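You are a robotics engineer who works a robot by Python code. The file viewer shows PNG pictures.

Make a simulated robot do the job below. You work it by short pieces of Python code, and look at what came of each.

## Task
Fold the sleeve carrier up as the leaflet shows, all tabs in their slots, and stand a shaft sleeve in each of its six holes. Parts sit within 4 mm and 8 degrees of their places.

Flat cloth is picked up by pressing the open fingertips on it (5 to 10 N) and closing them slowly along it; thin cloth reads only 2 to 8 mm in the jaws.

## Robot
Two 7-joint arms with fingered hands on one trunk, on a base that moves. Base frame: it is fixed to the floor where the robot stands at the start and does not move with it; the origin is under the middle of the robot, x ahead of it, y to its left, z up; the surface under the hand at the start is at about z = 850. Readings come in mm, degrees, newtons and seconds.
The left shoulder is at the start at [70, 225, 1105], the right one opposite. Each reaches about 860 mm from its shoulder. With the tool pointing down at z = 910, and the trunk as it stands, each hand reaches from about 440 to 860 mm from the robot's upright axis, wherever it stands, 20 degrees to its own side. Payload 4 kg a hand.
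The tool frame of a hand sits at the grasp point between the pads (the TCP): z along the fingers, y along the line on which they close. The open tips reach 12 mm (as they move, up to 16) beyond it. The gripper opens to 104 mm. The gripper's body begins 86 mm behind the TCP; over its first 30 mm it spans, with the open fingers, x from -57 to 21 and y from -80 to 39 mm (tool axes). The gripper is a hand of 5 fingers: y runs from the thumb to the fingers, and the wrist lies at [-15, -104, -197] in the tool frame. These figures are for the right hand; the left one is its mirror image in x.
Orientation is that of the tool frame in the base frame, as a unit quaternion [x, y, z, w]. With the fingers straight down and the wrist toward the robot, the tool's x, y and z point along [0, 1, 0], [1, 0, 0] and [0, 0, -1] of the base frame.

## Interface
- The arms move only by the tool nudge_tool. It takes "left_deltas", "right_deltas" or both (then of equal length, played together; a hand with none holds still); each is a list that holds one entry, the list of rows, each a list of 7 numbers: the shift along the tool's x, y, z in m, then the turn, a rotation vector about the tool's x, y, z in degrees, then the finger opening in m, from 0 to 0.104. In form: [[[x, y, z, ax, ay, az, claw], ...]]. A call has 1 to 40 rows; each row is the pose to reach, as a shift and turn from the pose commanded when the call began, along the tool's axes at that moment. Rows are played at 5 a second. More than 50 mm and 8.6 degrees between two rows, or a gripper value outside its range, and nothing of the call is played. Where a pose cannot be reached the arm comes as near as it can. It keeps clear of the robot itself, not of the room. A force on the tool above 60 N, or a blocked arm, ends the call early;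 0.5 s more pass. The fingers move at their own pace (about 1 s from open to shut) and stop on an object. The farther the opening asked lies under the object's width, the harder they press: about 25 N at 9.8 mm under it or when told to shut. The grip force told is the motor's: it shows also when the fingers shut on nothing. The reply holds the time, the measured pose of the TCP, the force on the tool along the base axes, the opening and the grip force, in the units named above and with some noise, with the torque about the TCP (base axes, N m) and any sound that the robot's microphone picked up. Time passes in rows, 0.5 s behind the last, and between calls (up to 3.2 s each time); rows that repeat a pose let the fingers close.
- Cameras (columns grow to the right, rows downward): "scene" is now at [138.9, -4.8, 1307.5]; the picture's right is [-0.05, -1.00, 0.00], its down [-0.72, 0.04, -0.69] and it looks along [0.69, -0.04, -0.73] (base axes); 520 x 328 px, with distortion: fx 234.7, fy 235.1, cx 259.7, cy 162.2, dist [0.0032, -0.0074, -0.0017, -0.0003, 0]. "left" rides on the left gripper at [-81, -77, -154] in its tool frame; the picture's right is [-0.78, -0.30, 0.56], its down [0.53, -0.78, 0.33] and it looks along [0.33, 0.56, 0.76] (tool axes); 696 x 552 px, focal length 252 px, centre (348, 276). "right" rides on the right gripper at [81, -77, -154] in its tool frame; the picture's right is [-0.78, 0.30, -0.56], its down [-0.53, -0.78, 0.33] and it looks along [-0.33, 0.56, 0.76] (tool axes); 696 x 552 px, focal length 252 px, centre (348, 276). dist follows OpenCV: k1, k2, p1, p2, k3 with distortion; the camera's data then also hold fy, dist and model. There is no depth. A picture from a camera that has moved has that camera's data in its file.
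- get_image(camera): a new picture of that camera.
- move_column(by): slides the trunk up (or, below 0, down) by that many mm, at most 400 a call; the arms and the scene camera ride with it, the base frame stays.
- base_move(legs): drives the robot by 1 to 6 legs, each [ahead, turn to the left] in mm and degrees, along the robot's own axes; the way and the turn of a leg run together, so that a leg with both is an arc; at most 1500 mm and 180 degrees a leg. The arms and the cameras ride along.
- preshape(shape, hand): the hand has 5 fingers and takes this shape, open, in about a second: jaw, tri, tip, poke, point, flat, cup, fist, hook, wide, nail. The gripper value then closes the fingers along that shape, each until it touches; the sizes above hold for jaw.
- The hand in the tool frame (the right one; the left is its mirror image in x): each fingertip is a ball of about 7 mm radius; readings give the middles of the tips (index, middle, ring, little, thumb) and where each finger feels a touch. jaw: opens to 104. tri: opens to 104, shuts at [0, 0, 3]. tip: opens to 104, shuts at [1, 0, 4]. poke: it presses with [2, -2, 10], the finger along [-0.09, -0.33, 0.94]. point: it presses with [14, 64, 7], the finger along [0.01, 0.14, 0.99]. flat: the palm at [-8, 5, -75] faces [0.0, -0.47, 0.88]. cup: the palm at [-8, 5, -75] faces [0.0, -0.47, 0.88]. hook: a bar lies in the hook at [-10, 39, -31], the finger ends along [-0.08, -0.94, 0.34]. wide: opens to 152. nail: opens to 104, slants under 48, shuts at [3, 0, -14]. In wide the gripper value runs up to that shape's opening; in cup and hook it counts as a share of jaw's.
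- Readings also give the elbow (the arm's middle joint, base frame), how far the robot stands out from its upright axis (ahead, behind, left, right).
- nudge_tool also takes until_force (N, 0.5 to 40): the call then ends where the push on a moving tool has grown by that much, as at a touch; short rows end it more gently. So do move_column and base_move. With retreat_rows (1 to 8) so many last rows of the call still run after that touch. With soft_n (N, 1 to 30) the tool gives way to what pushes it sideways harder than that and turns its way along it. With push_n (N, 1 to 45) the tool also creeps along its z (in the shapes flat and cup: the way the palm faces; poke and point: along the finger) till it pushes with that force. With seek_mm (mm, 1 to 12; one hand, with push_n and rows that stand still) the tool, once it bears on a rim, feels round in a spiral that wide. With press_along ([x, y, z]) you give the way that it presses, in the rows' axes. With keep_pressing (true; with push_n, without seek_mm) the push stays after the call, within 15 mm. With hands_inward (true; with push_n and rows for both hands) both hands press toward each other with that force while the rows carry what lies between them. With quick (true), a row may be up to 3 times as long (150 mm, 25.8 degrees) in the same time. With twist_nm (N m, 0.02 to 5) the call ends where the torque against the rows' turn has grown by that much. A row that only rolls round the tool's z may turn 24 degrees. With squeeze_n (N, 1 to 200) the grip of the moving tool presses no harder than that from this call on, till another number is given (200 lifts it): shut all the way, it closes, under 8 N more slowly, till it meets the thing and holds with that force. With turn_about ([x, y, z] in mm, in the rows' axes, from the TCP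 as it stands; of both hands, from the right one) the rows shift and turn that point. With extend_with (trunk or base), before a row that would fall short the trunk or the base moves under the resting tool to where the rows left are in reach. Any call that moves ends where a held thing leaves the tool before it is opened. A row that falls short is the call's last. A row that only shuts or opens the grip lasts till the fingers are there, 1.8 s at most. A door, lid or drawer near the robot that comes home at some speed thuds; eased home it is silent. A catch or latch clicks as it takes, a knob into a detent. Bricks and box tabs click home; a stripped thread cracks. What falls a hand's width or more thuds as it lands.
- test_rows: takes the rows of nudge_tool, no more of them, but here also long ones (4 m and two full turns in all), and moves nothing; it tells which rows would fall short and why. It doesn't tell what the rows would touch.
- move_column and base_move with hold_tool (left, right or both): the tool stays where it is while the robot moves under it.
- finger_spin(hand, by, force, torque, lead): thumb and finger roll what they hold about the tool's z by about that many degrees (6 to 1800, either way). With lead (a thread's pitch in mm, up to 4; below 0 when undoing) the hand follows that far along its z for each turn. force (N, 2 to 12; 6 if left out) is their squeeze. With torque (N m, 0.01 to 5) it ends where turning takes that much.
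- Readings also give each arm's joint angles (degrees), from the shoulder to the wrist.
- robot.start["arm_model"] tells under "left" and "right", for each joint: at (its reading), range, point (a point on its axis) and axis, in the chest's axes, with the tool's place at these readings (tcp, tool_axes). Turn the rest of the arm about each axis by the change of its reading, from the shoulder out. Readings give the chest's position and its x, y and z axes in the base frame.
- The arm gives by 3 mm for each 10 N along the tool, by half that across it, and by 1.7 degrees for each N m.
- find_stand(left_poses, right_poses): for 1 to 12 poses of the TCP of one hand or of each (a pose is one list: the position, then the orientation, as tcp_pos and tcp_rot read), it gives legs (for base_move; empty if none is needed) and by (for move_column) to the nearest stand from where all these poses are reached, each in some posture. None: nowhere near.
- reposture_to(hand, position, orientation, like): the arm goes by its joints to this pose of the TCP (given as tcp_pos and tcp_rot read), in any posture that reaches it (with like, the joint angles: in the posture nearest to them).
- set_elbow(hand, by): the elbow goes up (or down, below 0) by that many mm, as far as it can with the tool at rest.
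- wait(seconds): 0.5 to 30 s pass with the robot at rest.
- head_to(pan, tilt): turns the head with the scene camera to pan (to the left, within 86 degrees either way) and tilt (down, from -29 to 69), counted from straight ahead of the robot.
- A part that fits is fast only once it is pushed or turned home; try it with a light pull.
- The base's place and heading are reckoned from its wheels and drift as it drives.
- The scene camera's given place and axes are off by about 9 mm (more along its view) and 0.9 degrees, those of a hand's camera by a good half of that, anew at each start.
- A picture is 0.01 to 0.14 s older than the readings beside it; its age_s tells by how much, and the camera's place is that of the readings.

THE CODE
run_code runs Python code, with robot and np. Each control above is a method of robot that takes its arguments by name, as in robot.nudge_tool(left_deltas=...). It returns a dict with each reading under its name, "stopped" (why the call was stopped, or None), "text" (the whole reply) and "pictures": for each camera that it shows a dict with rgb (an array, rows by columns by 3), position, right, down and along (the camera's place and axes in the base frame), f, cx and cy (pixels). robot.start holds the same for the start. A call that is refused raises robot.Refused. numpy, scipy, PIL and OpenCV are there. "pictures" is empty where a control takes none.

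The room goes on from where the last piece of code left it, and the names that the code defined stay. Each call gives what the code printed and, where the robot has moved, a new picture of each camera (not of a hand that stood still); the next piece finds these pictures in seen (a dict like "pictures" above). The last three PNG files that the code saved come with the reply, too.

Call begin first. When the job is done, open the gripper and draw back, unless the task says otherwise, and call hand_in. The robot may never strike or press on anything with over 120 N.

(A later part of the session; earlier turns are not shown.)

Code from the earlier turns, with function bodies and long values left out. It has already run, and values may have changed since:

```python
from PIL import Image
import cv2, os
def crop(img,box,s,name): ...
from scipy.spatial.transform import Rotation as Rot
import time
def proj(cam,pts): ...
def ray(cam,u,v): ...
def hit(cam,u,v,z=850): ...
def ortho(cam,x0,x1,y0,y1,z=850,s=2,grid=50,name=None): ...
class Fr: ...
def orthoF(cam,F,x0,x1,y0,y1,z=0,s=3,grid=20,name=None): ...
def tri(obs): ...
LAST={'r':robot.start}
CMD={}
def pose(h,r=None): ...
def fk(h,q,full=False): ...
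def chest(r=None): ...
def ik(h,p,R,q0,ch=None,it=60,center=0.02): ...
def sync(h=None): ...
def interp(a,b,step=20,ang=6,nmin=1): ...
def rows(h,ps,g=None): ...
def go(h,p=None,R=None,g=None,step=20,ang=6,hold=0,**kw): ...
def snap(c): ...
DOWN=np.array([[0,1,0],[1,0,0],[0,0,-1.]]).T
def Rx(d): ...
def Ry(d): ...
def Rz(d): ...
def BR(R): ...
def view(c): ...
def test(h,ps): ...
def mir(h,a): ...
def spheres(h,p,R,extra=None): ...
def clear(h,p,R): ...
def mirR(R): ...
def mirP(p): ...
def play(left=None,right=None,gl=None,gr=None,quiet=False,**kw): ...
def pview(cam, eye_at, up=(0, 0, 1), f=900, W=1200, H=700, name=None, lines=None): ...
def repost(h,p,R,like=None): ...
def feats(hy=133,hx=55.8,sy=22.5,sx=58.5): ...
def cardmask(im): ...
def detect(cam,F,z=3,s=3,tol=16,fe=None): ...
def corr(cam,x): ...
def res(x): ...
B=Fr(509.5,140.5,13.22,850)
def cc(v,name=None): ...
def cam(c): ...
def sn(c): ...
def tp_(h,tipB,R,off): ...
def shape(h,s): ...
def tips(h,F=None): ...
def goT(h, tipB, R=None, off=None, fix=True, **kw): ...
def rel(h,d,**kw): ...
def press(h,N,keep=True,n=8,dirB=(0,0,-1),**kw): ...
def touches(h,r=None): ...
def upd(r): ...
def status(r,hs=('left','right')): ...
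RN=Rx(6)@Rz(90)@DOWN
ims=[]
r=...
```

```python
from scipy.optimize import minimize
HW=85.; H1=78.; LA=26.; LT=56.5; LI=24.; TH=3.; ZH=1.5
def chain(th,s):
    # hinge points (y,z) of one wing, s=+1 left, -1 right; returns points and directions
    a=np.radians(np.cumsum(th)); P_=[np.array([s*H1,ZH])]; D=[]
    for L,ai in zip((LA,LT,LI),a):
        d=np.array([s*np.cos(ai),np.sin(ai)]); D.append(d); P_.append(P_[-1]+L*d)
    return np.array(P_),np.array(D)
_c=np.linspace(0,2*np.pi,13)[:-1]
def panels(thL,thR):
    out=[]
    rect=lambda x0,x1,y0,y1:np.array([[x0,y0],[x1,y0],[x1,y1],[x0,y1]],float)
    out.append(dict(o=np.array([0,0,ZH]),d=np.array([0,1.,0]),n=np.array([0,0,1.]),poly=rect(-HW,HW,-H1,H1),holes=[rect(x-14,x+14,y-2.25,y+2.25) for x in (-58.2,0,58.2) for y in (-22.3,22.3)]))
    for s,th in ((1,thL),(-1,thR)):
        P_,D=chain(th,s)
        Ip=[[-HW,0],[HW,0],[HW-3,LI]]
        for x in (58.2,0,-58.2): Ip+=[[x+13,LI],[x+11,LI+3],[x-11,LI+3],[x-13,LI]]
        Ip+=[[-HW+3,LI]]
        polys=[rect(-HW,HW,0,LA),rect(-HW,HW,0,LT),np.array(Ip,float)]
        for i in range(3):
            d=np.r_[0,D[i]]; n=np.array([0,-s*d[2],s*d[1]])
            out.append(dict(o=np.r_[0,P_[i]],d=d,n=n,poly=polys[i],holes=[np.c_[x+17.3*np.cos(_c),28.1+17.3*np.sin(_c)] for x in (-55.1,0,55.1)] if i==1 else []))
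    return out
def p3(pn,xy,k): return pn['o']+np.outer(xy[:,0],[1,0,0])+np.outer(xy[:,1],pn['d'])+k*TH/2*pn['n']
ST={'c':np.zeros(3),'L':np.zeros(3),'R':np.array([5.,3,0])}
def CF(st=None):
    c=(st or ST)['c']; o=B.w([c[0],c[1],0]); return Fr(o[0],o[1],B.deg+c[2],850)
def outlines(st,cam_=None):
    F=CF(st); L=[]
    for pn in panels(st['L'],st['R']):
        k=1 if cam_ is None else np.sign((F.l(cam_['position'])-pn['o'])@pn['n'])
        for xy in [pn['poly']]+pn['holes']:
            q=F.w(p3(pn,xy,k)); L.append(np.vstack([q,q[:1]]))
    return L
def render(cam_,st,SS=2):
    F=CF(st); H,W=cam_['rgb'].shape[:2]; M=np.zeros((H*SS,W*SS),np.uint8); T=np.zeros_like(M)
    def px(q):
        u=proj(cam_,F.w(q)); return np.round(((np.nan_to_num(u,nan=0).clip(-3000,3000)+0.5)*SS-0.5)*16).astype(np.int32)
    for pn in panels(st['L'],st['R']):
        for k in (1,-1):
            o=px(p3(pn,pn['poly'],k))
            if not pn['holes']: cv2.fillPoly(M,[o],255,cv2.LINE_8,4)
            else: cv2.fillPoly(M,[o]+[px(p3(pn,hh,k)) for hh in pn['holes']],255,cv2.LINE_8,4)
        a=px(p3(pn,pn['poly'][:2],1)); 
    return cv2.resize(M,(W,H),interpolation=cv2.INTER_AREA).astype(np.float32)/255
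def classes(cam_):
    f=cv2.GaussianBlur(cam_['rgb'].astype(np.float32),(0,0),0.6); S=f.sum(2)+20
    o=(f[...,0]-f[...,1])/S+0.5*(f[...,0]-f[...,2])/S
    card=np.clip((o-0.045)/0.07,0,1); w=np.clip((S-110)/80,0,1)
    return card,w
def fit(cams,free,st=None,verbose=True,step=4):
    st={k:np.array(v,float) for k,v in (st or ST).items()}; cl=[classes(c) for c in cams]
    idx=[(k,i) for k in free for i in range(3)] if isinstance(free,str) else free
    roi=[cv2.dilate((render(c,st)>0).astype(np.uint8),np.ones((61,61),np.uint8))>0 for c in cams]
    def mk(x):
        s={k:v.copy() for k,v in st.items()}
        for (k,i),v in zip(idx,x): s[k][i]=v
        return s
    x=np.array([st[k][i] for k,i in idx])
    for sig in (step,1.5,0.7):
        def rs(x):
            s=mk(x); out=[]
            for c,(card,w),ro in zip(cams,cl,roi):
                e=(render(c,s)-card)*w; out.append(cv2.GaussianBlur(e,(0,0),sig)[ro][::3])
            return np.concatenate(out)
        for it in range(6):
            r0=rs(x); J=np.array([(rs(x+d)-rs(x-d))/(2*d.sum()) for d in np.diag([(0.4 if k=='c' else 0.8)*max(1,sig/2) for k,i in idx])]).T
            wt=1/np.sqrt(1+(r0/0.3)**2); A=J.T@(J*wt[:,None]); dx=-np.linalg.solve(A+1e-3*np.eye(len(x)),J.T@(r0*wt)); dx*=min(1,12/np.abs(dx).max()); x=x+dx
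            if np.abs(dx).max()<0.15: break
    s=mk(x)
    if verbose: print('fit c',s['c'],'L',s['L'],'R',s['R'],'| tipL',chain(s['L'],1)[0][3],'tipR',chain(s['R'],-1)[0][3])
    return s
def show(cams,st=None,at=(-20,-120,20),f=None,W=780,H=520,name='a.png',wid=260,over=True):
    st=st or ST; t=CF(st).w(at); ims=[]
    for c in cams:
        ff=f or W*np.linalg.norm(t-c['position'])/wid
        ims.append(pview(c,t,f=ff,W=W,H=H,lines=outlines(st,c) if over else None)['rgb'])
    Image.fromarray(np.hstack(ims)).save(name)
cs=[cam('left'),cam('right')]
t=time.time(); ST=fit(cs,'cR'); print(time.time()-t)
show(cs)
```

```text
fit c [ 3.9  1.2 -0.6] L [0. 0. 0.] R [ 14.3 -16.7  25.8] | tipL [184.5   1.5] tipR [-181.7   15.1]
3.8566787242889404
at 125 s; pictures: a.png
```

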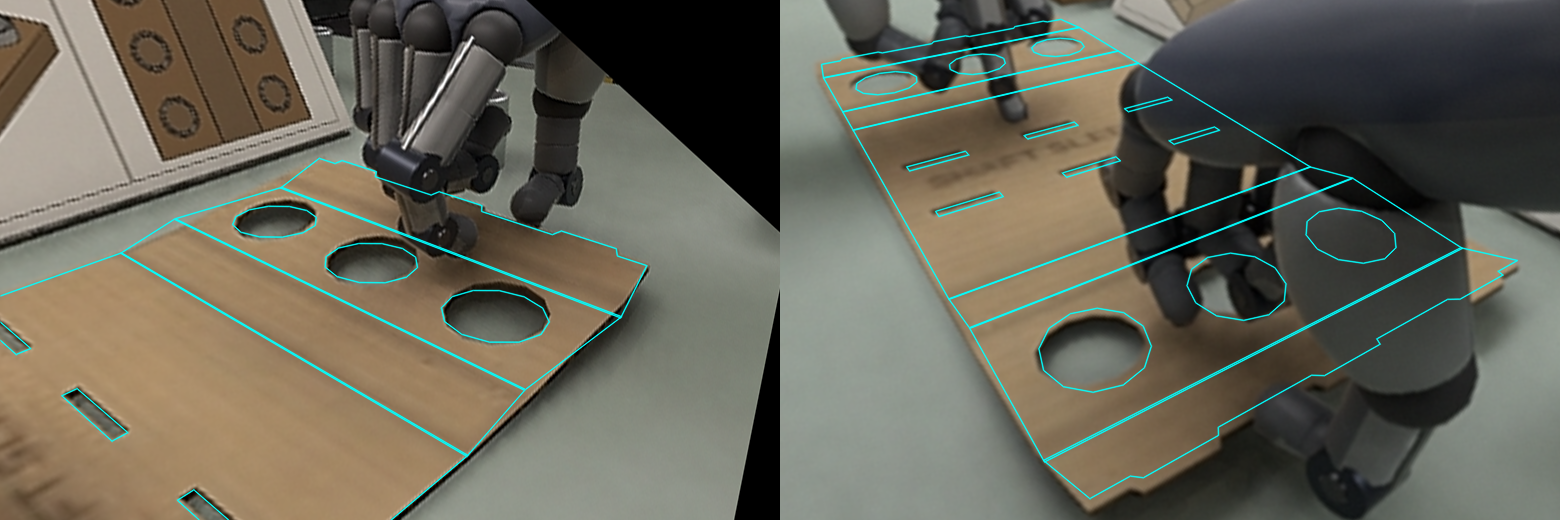

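```python
def classes(cam_):
    f=cv2.GaussianBlur(cam_['rgb'].astype(np.float32),(0,0),0.6); S=f.sum(2)+20
    if cam_.get('name')=='right': f=f*np.array([1.03,1.0,0.97])
    o=(f[...,0]-f[...,1])/S+0.5*(f[...,0]-f[...,2])/S
    card=np.clip((o-0.045)/0.07,0,1)
    green=(f[...,1]-0.5*(f[...,0]+f[...,2]))/S
    good=((o>0.09)&(S>130))|((green>0.012)&(S>130))|(S>450)
    good=cv2.morphologyEx(good.astype(np.uint8),cv2.MORPH_OPEN,np.ones((2,2),np.uint8))
    good=cv2.morphologyEx(good,cv2.MORPH_CLOSE,np.ones((4,4),np.uint8))
    w=good.astype(np.float32)*np.clip((S-100)/80,0,1)
    return card,w
ims=[]
for c in cs:
    card,w=classes(c); ims.append((np.dstack([card*w,(1-card)*w,1-w])*255).astype(np.uint8))
Image.fromarray(np.hstack(ims)).save('b.png')
ST={'c':np.zeros(3),'L':np.zeros(3),'R':np.array([5.,3,0])}
s1=fit(cs[:1],'cR'); s2=fit(cs[1:],'cR'); s3=fit(cs,'cR')
show(cs,s3)
```

```text
fit c [ 4.4  1.  -0.4] L [0. 0. 0.] R [4.8 1.3 3.5] | tipL [184.5   1.5] tipR [-183.8   13.7]
fit c [ 2.   2.6 -0.3] L [0. 0. 0.] R [ 12.4 -12.1  18.3] | tipL [184.5   1.5] tipR [-182.7   14.9]
fit c [ 4.   1.2 -0.6] L [0. 0. 0.] R [ 12.1 -12.8  21.9] | tipL [184.5   1.5] tipR [-182.3   14.9]
at 125 s; pictures: b.png, a.png
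```

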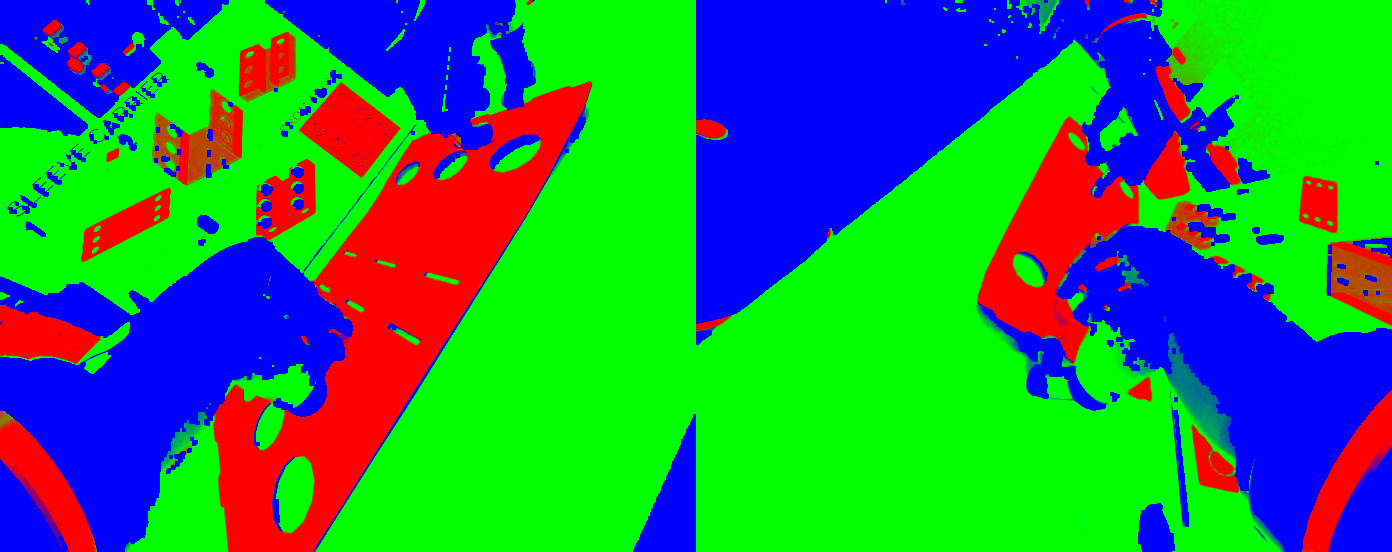

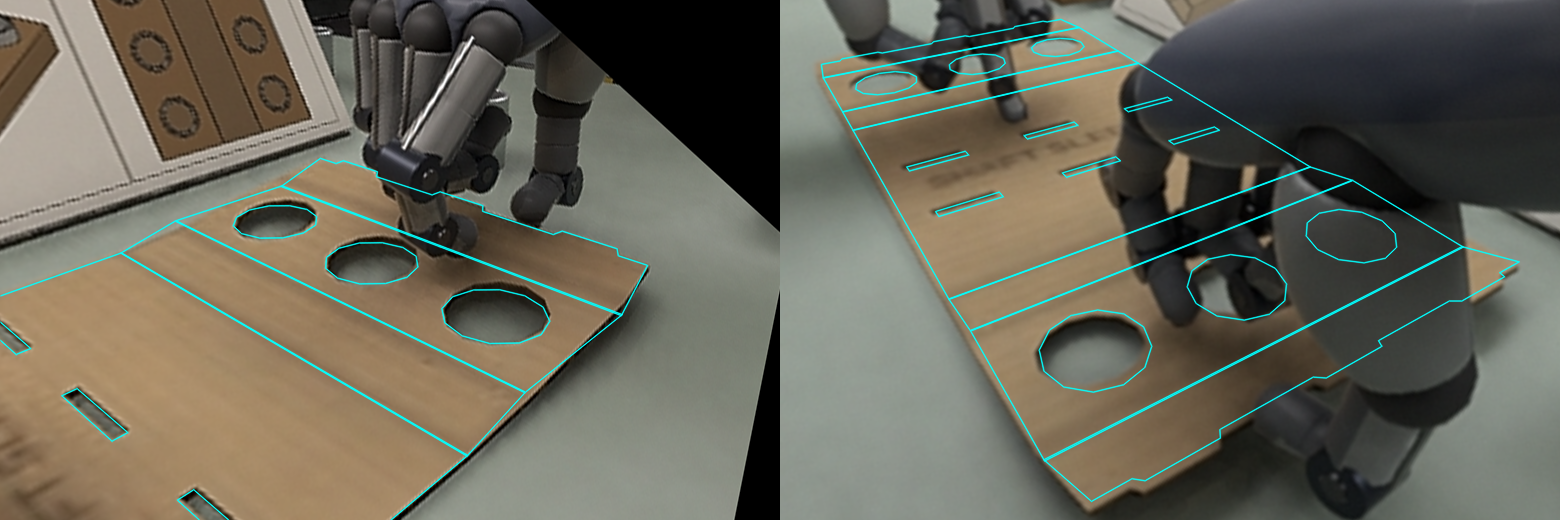

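```python
ST=s1
p0=B.l(CMD['right'][0]); e0=np.array([-182.5+3,14.]) # commanded place of the held edge
hinge=np.array([-77,1.5]); rad=np.linalg.norm(e0-hinge); a0=np.degrees(np.arctan2(e0[1]-hinge[1],-(e0[0]-hinge[0])))
print(rad,a0)
R0=CMD['right'][1]
for a in (12,18,24,30,36):
    e=hinge+(rad-0.04*(a-a0))*np.array([-np.cos(np.radians(a)),np.sin(np.radians(a))])
    r=go('right',B.w(p0+np.r_[0,e-e0]),R0,step=3,hold=3)
    ST=fit([cam('left')],'R',step=6)
    if not r.get('right_touch'): break
show([cam('left'),cam('right')],at=(-20,-120,30))
```

```text
103.25938214031692 6.952957468173915
r tcp [ -25.3 -161.    17.1] err [ 0.1 -3.  -1.6] 0.2 F [-1.1 -7.4  1.1] w 31.9 gf 0.1 idx [ -26.9 -139.    34.1] th [ -27.2 -186.1   29.2] touch [None, None, None, None, [-23.6, -180.5, 21.7]]
fit c [ 4.4  1.  -0.4] L [0. 0. 0.] R [ 5.8  8.1 -2.7] | tipL [184.5   1.5] tipR [-182.3   22.3]
r tcp [ -27.1 -158.9   26.8] err [-1.7 -4.  -2.3] 0.1 F [ 0.4 -6.9  1.6] w 31.8 gf 0.0 idx [ -28.7 -136.9   43.8] th [ -28.9 -184.1   38.9] touch [None, None, None, None, [-25.4, -177.5, 32.5]]
fit c [ 4.4  1.  -0.4] L [0. 0. 0.] R [9.9 9.3 1.8] | tipL [184.5   1.5] tipR [-179.4   33.1]
r tcp [ -25.1 -153.4   37.1] err [ 0.3 -2.6 -1.9] 0.2 F [-0.5 -6.6  1.6] w 32.1 gf 0.0 idx [ -26.6 -131.4   54.1] th [ -26.9 -178.6   49.2] touch [None, None, None, None, [-23.9, -172.2, 43.0]]
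fit c [ 4.4  1.  -0.4] L [0. 0. 0.] R [12.7 13.   1.6] | tipL [184.5   1.5] tipR [-175.6   42.8]
r tcp [ -26.2 -148.1   47.6] err [-0.8 -2.4 -0.9] 0.1 F [-0.3 -5.1  1.6] w 31.6 gf 0.1 idx [ -27.8 -126.1   64.6] th [ -27.8 -173.7   59.9] touch [None, None, None, None, [-24.4, -167.2, 53.2]]
fit c [ 4.4  1.  -0.4] L [0. 0. 0.] R [16.1 17.1  3.4] | tipL [184.5   1.5] tipR [-169.5   54. ]
r tcp [ -25.2 -142.8   57.4] err [ 0.1 -3.1  0.1] 0.1 F [-0.4 -5.6  2.4] w 31.8 gf 0.1 idx [ -26.9 -120.8   74.4] th [ -27.  -168.    70.2] touch [None, None, None, None, [-24.3, -161.3, 63.5]]
fit c [ 4.4  1.  -0.4] L [0. 0. 0.] R [18.4 21.   4.5] | tipL [184.5   1.5] tipR [-163.6   62.2]
at 133 s; pictures: scene, right, a.png
```

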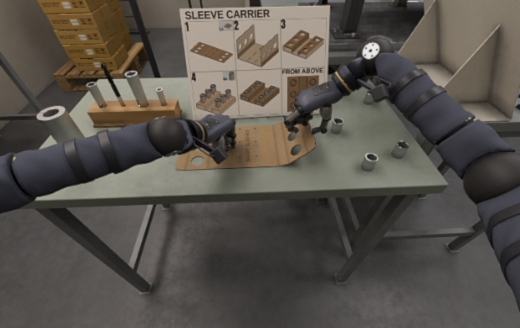

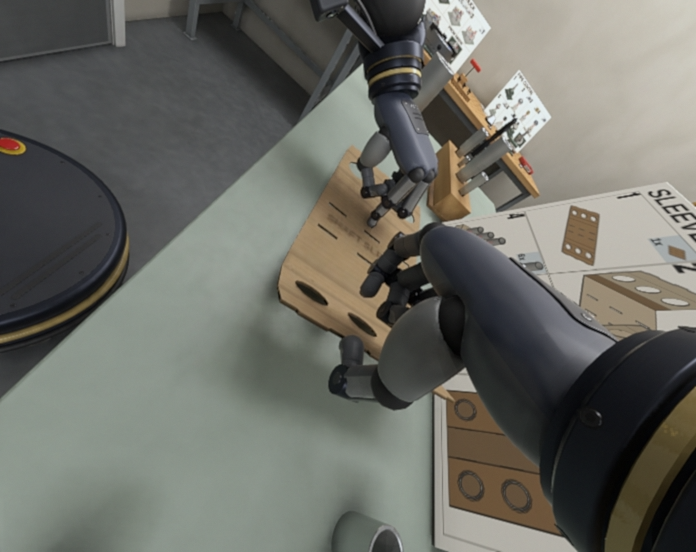

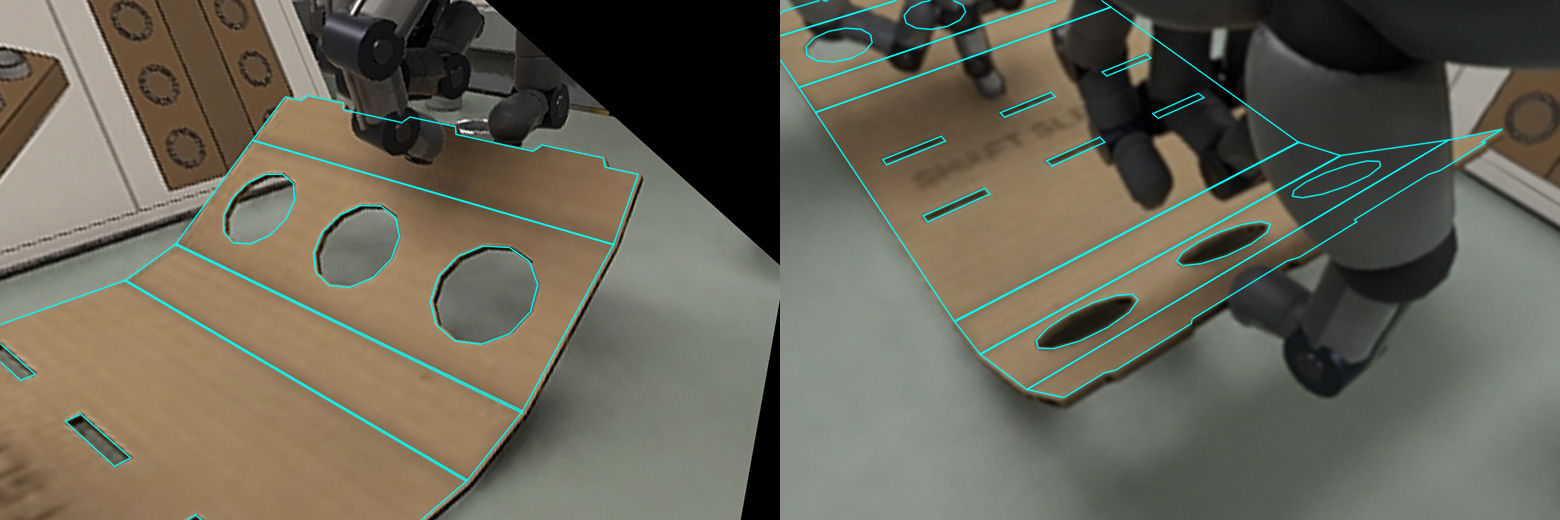

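```python
def moments(r,h='right',key='R',at=None):
    s=-1 if key=='R' else 1
    P_,D=chain(ST[key],s); f=-(B.R.T@np.array(r.get(h+'_mean force',r[h+'_contact_force'])))[1:]; e=P_[3] if at is None else at
    m=[s*((e-p)[0]*f[1]-(e-p)[1]*f[0])/1000 for p in P_[:3]]
    print('   angles',ST[key],'moments',np.round(np.array(m)*1000),'mNm')
off=np.array([2.,-18,-8]) # held edge in the tool frame
eW=CMD['right'][0]+CMD['right'][1]@off; print(B.l(eW)); shift=B.l(eW)[1:]-e
for a,tilt in ((42,-4),(48,-8),(54,-12),(60,-16)):
    e=hinge+(rad-0.045*(a-a0))*np.array([-np.cos(np.radians(a)),np.sin(np.radians(a))])
    Rw=BR(Rx(6+tilt)@Rz(90)@DOWN)
    r=go('right',B.w(np.r_[B.l(eW)[0],e+shift])-Rw@off,Rw,step=3,ang=1.5,hold=4)
    ST=fit([cam('left')],'R',step=6); moments(r)
    if not r.get('right_touch') or r['stopped']: break
print(r['right_joint angles']); status(r,['left'])
show([cam('left'),cam('right')],at=(-20,-110,45))
```

```text
[ -27.3 -158.5   63.3]
r tcp [ -25.4 -133.9   63.1] err [-0.1 -0.8 -0.9] 0.5 F [-0.2  0.5 -0.2] w 31.5 gf 0.0 idx [ -27.3 -110.9   78.6] th [ -26.4 -156.6   76.8] touch None
fit c [ 4.4  1.  -0.4] L [0. 0. 0.] R [-19.3  58.6 -57.8] | tipL [184.5   1.5] tipR [-169.   21.]
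   angles [-19.3  58.6 -57.8] moments [ 6. -3.  8.] mNm
[74.3, 30.4, -57.3, 66.8, 101.1, -85.9, -57.6]
l tcp [-9.7 46.  10.7] err [-0.6  1.2 -0.7] 0.3 F [-0.6  2.9  9.7] w 0.1 gf 0.0 idx [-7.1 41.3  8. ] th [-27.3  51.4  47.8] touch [[-4.5, 38.1, 3.2], None, None, None, None]
at 135 s; pictures: scene, right, a.png
```

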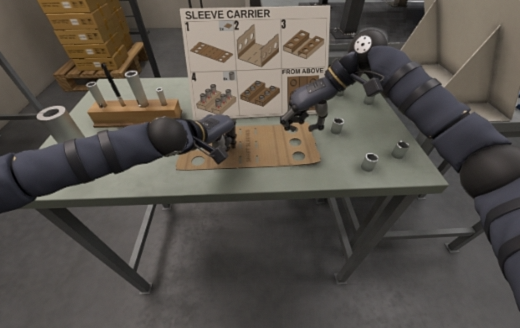

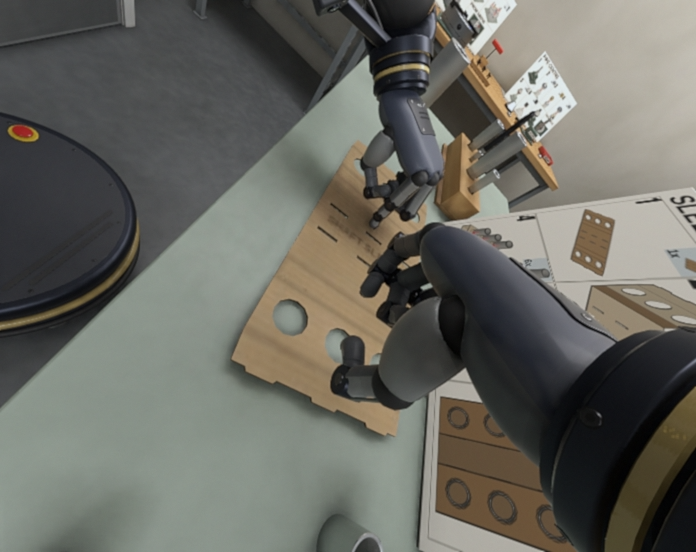

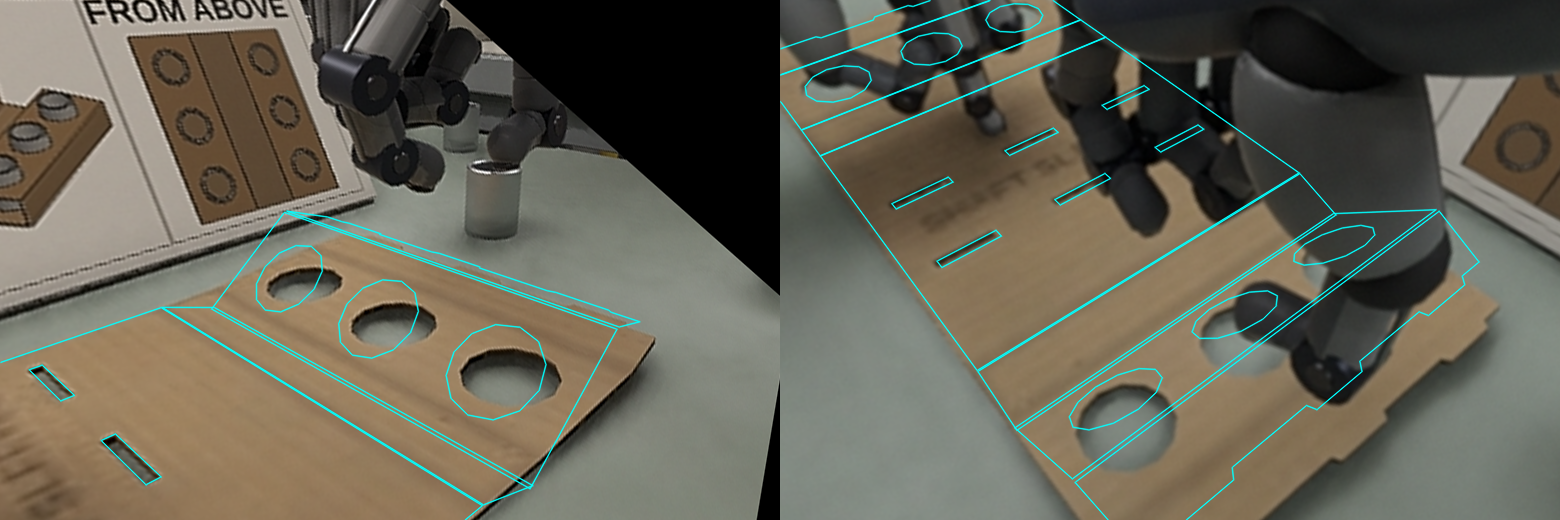

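```python
ST['R']=np.array([3.,3,1]); cs=[cam('left'),cam('right')]
ST=fit(cs[:1],'cR'); fit(cs[1:],'cR')
show(cs,at=(-20,-130,10))
```

```text
fit c [ 4.3  1.9 -0.5] L [0. 0. 0.] R [1.9 2.7 2.6] | tipL [184.5   1.5] tipR [-184.1    9.7]
fit c [ 2.9  1.1 -0.5] L [0. 0. 0.] R [3.  1.  4.1] | tipL [184.5   1.5] tipR [-184.1   10.2]
at 135 s; pictures: a.png
```

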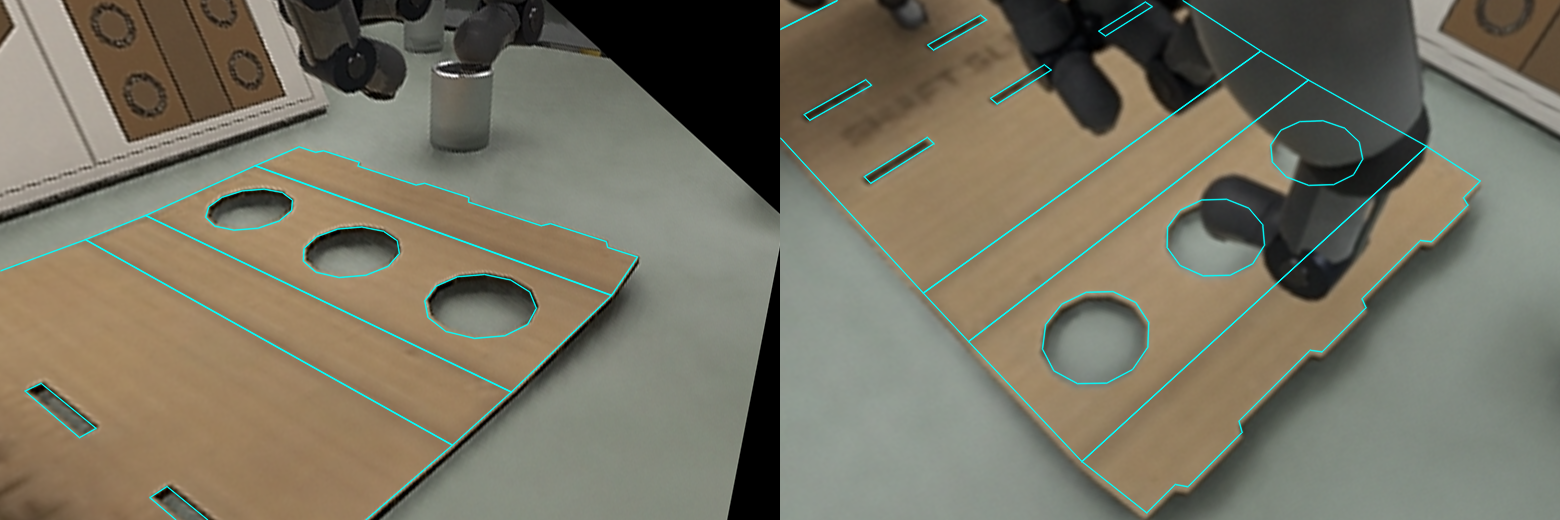

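```python
def RNt(t): return BR(Rx(t)@Rz(90)@DOWN)
TH_OFF=np.array([2.,-24.,-14.5])
def thumb_pose(y,z,t,x=-24.): 
    Rw=RNt(t); return (B.w([x,y,z])-Rw@TH_OFF,Rw)
sync('right')
go('right',*thumb_pose(-200,60,6),quiet=True); r=go('right',*thumb_pose(-198,14,6),hold=3,step=10)
r=rel('right',[0,0,-9],step=0.8,until_force=1.5)
r=rel('right',[0,0,0.6],quiet=True)
r=rel('right',[0,14,0],step=0.8,until_force=2.5)
r=play(right=[CMD['right']]*3)
cs=[cam('left'),cam('right')]; ST=fit(cs[:1],'R'); show(cs,at=(-25,-175,10),wid=130,over=False)
```

```text
r tcp [ -22.2 -171.2    2. ] err [-0.2  1.5 -0.1] 0.4 F [-0.4 -0.1 -0.3] w 31.5 gf 0.1 idx [ -24.2 -149.1   18.9] th [ -23.5 -194.7   14.2] touch None
r tcp [ -21.9 -172.3   -4. ] err [0. 0. 0.] 0.0 F [ 0.9 -0.2  1. ] w 33.2 gf 0.2 idx [ -23.5 -149.8   12.5] th [ -23.9 -198.     8.4] touch [None, None, None, None, [-19.9, -198.7, 1.3]]
TEXT: ["stopped in row 11 (right hand): the force on the tool changed by as much as was asked; the commanded pose now lies on the row's line, as far along as the tool got"]
r tcp [ -23.6 -162.4   -3.9] err [0. 0. 0.] 0.0 F [-1.5 -0.6  0.3] w 33.2 gf 0.1 idx [ -25.5 -140.    11.9] th [ -25.9 -188.9    8.5] touch [None, None, None, None, [-24.8, -183.4, 3.3]]
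TEXT: ["stopped in row 17 (right hand): the force on the tool changed by as much as was asked; the commanded pose now lies on the row's line, as far along as the tool got"]
r tcp [ -23.3 -162.7   -3.4] err [ 0.2 -0.3  0.5] 0.0 F [-0.6 -2.6 -0.1] w 32.8 gf 0.0 idx [ -25.3 -140.2   12.4] th [ -25.5 -187.6    9.3] touch [None, None, None, None, [-25.9, -182.8, 4.1]]
fit c [ 4.3  1.9 -0.5] L [0. 0. 0.] R [-0.5  3.2 -2.8] | tipL [184.5   1.5] tipR [-184.4    3.9]
at 146 s; pictures: scene, right, a.png
```

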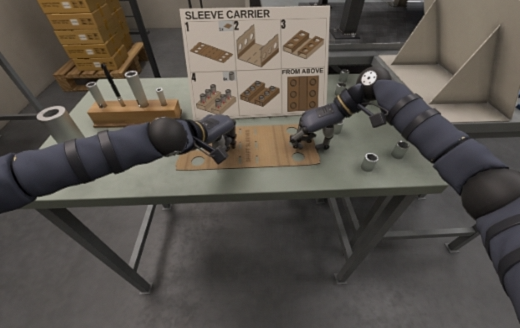

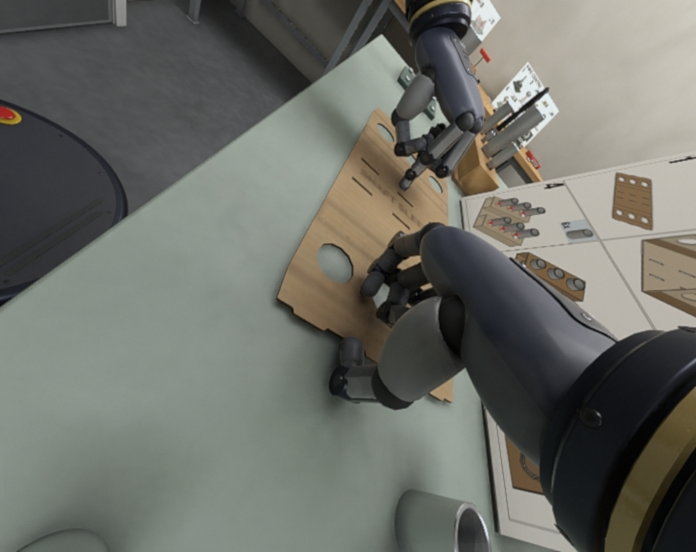

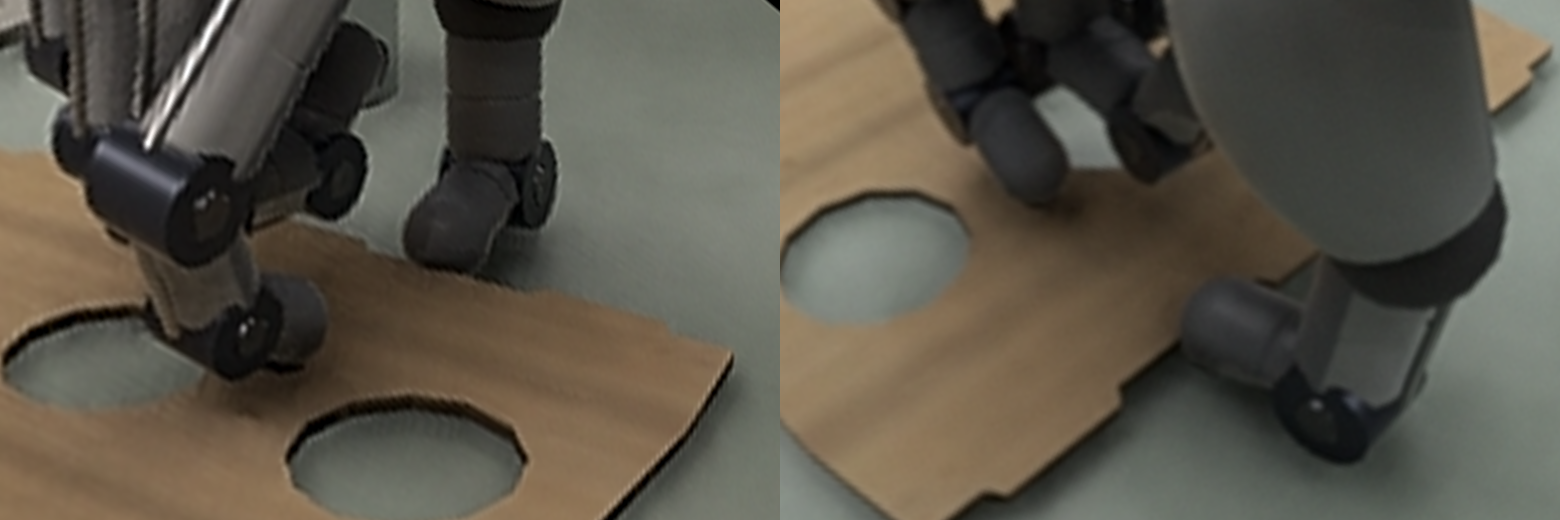

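```python
NOTCH=np.array([2.,-19.,-9.])
def notch_pose(y,z,t,x=-24.):
    Rw=RNt(t); return (B.w([x,y,z])-Rw@NOTCH,Rw)
n0=B.l(CMD['right'][0]+CMD['right'][1]@NOTCH); print(n0)
hinge=np.array([-76.1,1.5]); rad=np.linalg.norm(n0[1:]-hinge)-1.0
print(test('right',[notch_pose(-150,75,38)]).split('\n')[0],clear('right',*notch_pose(-165,50,38)))
for a,t in ((6,7),(12,14),(18,22),(24,30),(30,38)):
    e=hinge+(rad-0.06*a)*np.array([-np.cos(np.radians(a)),np.sin(np.radians(a))])
    r=go('right',*notch_pose(*e,t,n0[0]),step=3,ang=2,hold=4)
    if not r.get('right_touch') or r['stopped']: break
    ST=fit([cam('left')],'R',step=6); moments(r)
    f=(B.R.T@np.array(r['right_mean force']))[1:]@np.array([-np.cos(np.radians(a)),np.sin(np.radians(a))])
    rad+=np.clip((f-5)*0.3,-1,1); print('   radial',round(f,1),rad)
show([cam('left'),cam('right')],at=(-25,-150,45),wid=170,over=False)
```

```text
[ -25.6 -182.3    3. ]
every row is in reach (8, 130)
r tcp [ -22.9 -162.8    5.8] err [ 0.6 -2.4 -0. ] 0.6 F [-0.8 -3.4  0.4] w 32.5 gf 0.1 idx [ -24.8 -140.4   21.7] th [ -25.1 -187.8   18.3] touch [None, None, None, None, [-26.5, -181.7, 15.2]]
fit c [ 4.3  1.9 -0.5] L [0. 0. 0.] R [5.1 0.9 5.2] | tipL [184.5   1.5] tipR [-183.6   14.4]
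   angles [5.1 0.9 5.2] moments [-3.  1.  5.] mNm
   radial 3.4 104.69257961768736
r tcp [ -22.8 -159.3   19.2] err [ 0.7 -2.1  0.2] 0.8 F [ 0.3 -4.4  0.3] w 33.0 gf 0.0 idx [ -24.5 -139.1   37.8] th [ -25.3 -185.6   28.6] touch [None, None, None, None, [-26.4, -179.6, 25.5]]
fit c [ 4.3  1.9 -0.5] L [0. 0. 0.] R [7.4 7.2 0. ] | tipL [184.5   1.5] tipR [-181.7   25.2]
   angles [7.4 7.2 0. ] moments [72. 66. 20.] mNm
   radial 4.4 104.51806629698673
r tcp [ -23.  -154.9   33.3] err [ 0.5 -1.4  1.1] 1.0 F [ 0.2 -4.8  1.1] w 32.9 gf 0.0 idx [ -24.6 -137.4   54.4] th [ -25.4 -182.3   39.1] touch [None, None, None, None, [-24.3, -174.6, 37.2]]
fit c [ 4.3  1.9 -0.5] L [0. 0. 0.] R [11.4 11.2  0.9] | tipL [184.5   1.5] tipR [-177.6   38. ]
   angles [11.4 11.2  0.9] moments [62. 66. 21.] mNm
   radial 4.9 104.49022653423174
r tcp [ -22.9 -150.7   47.1] err [ 0.7 -1.4  2. ] 0.3 F [-1.  -3.6  0.6] w 32.9 gf 0.1 idx [ -24.6 -136.4   70.6] th [ -24.6 -179.4   49.4] touch [None, None, None, None, [-23.5, -171.3, 48.0]]
fit c [ 4.3  1.9 -0.5] L [0. 0. 0.] R [15.1 14.   1.5] | tipL [184.5   1.5] tipR [-173.1   48. ]
   angles [15.1 14.   1.5] moments [107.  99.  31.] mNm
   radial 3.6 104.06067479101095
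r tcp [ -22.  -145.7   58.8] err [ 1.6 -1.6  1.6] 0.5 F [-0.8 -4.2  1.3] w 32.7 gf 0.0 idx [ -23.7 -134.8   84. ] th [ -24.7 -173.6   56. ] touch [None, None, None, None, [-22.4, -166.6, 56.1]]
fit c [ 4.3  1.9 -0.5] L [0. 0. 0.] R [17.4 18.9  0.8] | tipL [184.5   1.5] tipR [-167.5   57.2]
   angles [17.4 18.9  0.8] moments [117. 117.  36.] mNm
   radial 4.3 103.84634864682823
at 156 s; pictures: scene, right, a.png
```

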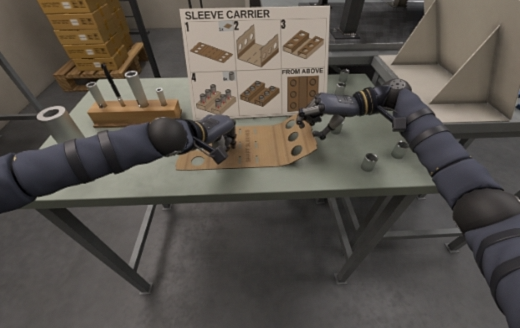

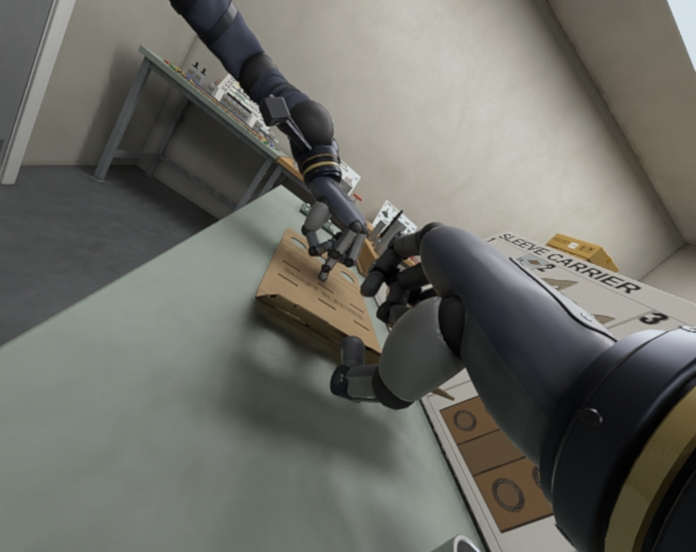

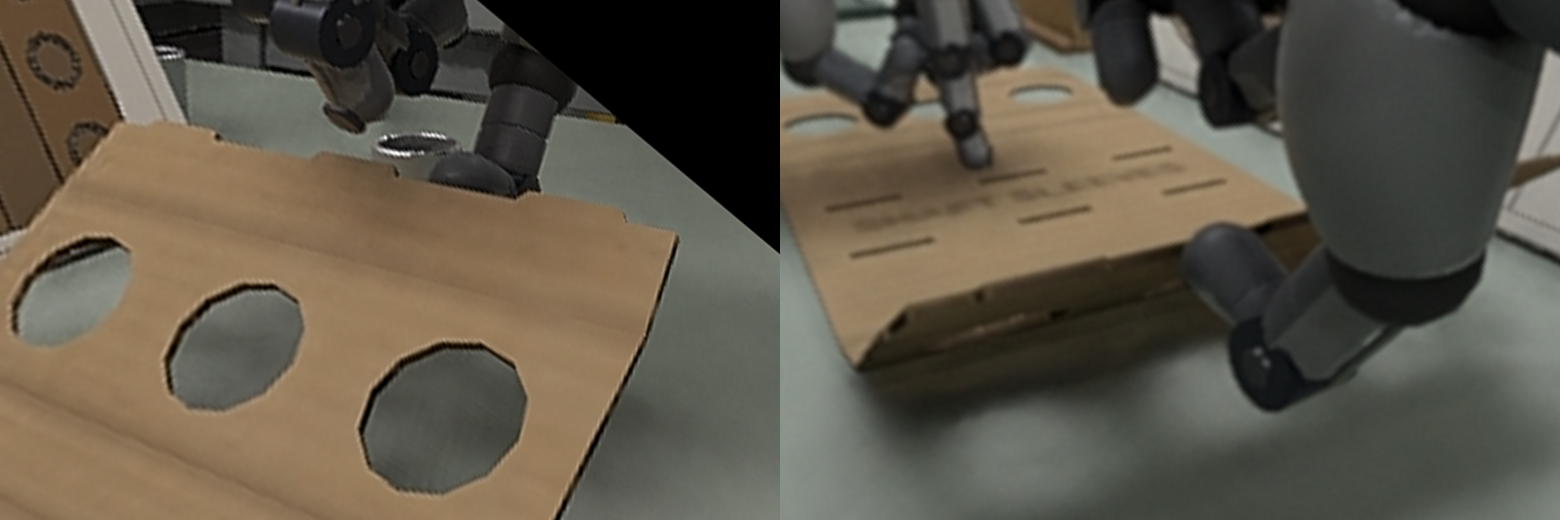

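```python
LOG=[]
def step_log(r,h='right',key='R',fi=4,cams=('left',)):
    global ST
    ST=fit([cam(c) for c in cams],key,step=6,verbose=False)
    t=touches(h); at=None if t is None or t[fi] is None else np.array(t[fi][1:])-[ST['c'][1],0]
    moments(r,h,key,at)
for a,rr,t in ((35,110,38),(41,108,38),(47,105,38),(53,101,36),(59,96,32)):
    e=hinge+rr*np.array([-np.cos(np.radians(a)),np.sin(np.radians(a))])
    r=go('right',*thumb_pose(*e,t,-25.6),step=3,ang=2,hold=4)
    if not r.get('right_touch') or r['stopped']: break
    step_log(r)
status(r,['left'])
show([cam('left'),cam('right')],at=(-25,-110,55),wid=240)
```

```text
r tcp [ -22.4 -137.8   68.5] err [1.2 0.5 0.6] 0.4 F [-0.4 -2.1  0.2] w 32.6 gf 0.1 idx [ -24.2 -127.    93.7] th [ -25.  -165.7   65.7] touch [None, None, None, None, [-23.1, -157.0, 64.8]]
   angles [23.1 19.4  2.7] moments [118. 101.  29.] mNm
r tcp [ -22.8 -129.4   76.6] err [0.8 0.4 0.9] 0.3 F [-0.3 -2.2  0.4] w 32.6 gf 0.2 idx [ -24.6 -118.6  101.8] th [ -25.4 -157.3   73.8] touch [None, None, None, None, [-23.8, -150.2, 75.6]]
   angles [29.  19.8  7. ] moments [138. 118.  37.] mNm
r tcp [ -22.2 -119.6   82.1] err [1.4 0.3 0.5] 0.3 F [ 0.1 -1.3 -0.7] w 32.8 gf 0.2 idx [ -24.  -108.7  107.3] th [ -24.8 -147.5   79.3] touch [None, None, None, None, [-23.4, -140.5, 81.5]]
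   angles [34.7 21.5  7.7] moments [146. 113.  31.] mNm
r tcp [ -22.  -107.4   85.3] err [1.6 1.5 0.8] 0.3 F [ 0.2 -1.7  0.1] w 32.8 gf 0.0 idx [-23.8 -95.7 110.1] th [ -24.6 -135.4   83.4] touch [None, None, None, None, [-20.3, -127.1, 82.0]]
   angles [41.6 21.7  6.7] moments [132. 104.  21.] mNm
r tcp [-23.9 -96.1  84.6] err [-0.3  1.4  0.4] 0.3 F [-0.7 -1.5 -0.1] w 32.5 gf 0.0 idx [-25.6 -82.8 108.6] th [ -25.9 -123.6   84.8] touch [None, None, None, None, [-21.8, -115.9, 81.8]]
   angles [49.8 19.4 11.1] moments [123.  93.  12.] mNm
l tcp [-8.9 45.9 10.5] err [ 0.1  1.  -0.9] 0.3 F [-0.1  2.4 10. ] w 0.1 gf 0.1 idx [-6.3 41.1  7.8] th [-26.5  51.2  47.6] touch [[-3.1, 37.1, 3.7], None, None, None, None]
at 166 s; pictures: scene, right, a.png
```

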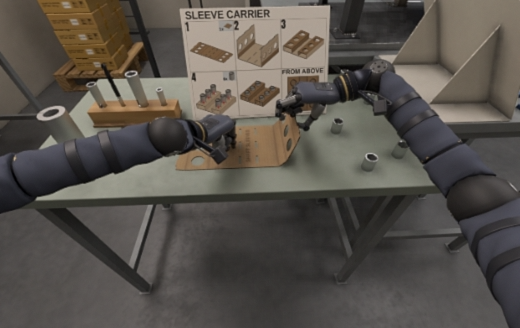

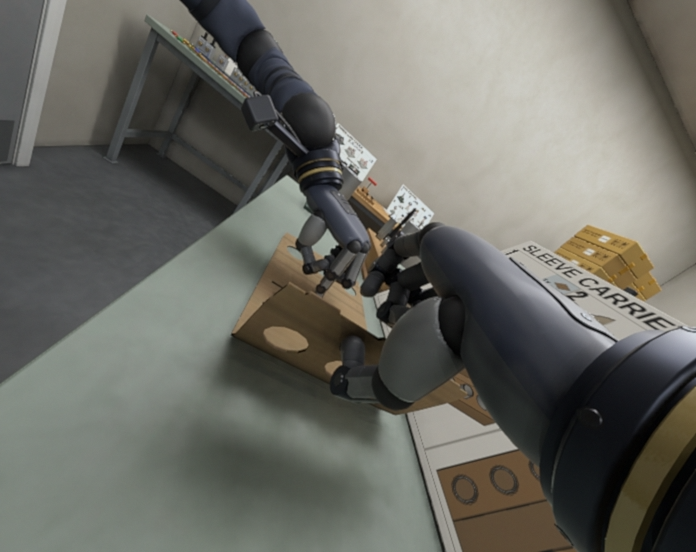

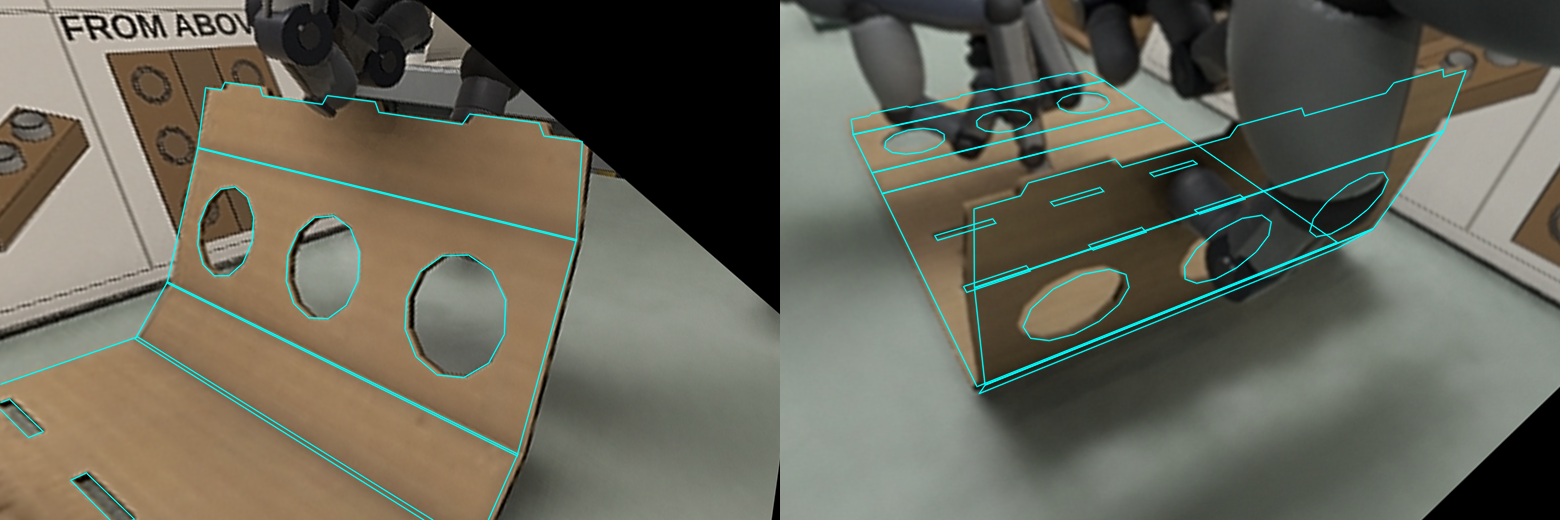

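```python
r=go('right',*thumb_pose(-185,62,25,-25.6),step=5,ang=2,hold=3)
ST['R']=np.array([30.,4,3]); ST=fit([cam('left')],'R',step=6)
def RP(roll,pitch,yaw=90): return BR(Rx(roll)@Ry(-pitch)@Rz(yaw)@DOWN)
for pitch in (0,20,35,50):
    q=LAST['r']['right_joint angles']; out=[]
    for roll in (10,-10,-30,-50,-70):
        q,ep,ea=ik('right',B.w([-60,-158,25]),RP(roll,pitch),q); out.append('%d:%s%s'%(roll,np.round(q).astype(int),'' if ep<1 and ea<0.5 else ' X'))
    print(pitch,*out,clear('right',B.w([-60,-158,25]),RP(-50,pitch)),clear('right',B.w([-60,-158,25]),RP(0,pitch)))
show([cam('left'),cam('right')],at=(-25,-130,35),wid=240)
```

```text
r tcp [ -24.  -156.8   60.7] err [-0.4  0.4  1.7] 0.3 F [-0.2  0.2 -0. ] w 32.9 gf 0.0 idx [ -25.7 -140.5   82.8] th [ -26.1 -184.8   64.3] touch None
fit c [ 4.3  1.9 -0.5] L [0. 0. 0.] R [26.2 12.3  0. ] | tipL [184.5   1.5] tipR [-164.4   63. ]
0 10:[ 64  39 -53  76 107 -80 -62] -10:[ 76  36 -68  78  97 -84 -51] -30:[ 87  29 -84  77  91 -88 -43] -50:[ 94  18 -99  72  88 -94 -37] -70:[  95    6 -110   63   85 -102  -35] (-33, 114) (14, 137)
20 10:[ 55  48 -49  95  97 -63 -63] -10:[ 68  44 -62  97  82 -72 -51] -30:[ 81  37 -78  96  74 -82 -43] -50:[ 91  26 -94  92  71 -89 -38] -70:[  96   14 -109   84   72  -96  -36] (-36, 123) (11, 149)
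35 10:[ 48  53 -47 106  87 -48 -64] -10:[ 60  49 -58 108  70 -63 -52] -30:[ 72  41 -71 108  60 -77 -47] -50:[ 84  32 -88 104  57 -88 -43] -70:[  92   21 -104   98   57  -95  -41] (-38, 132) (8, 159)
50 10:[ 40  56 -47 113  72 -32 -62] -10:[ 50  52 -53 116  56 -53 -54] -30:[ 60  45 -63 117  46 -71 -54] -50:[ 71  38 -77 114  41 -86 -53] -70:[ 82  29 -94 109  40 -96 -52] (-40, 142) (5, 165)
at 169 s; pictures: scene, right, a.png
```

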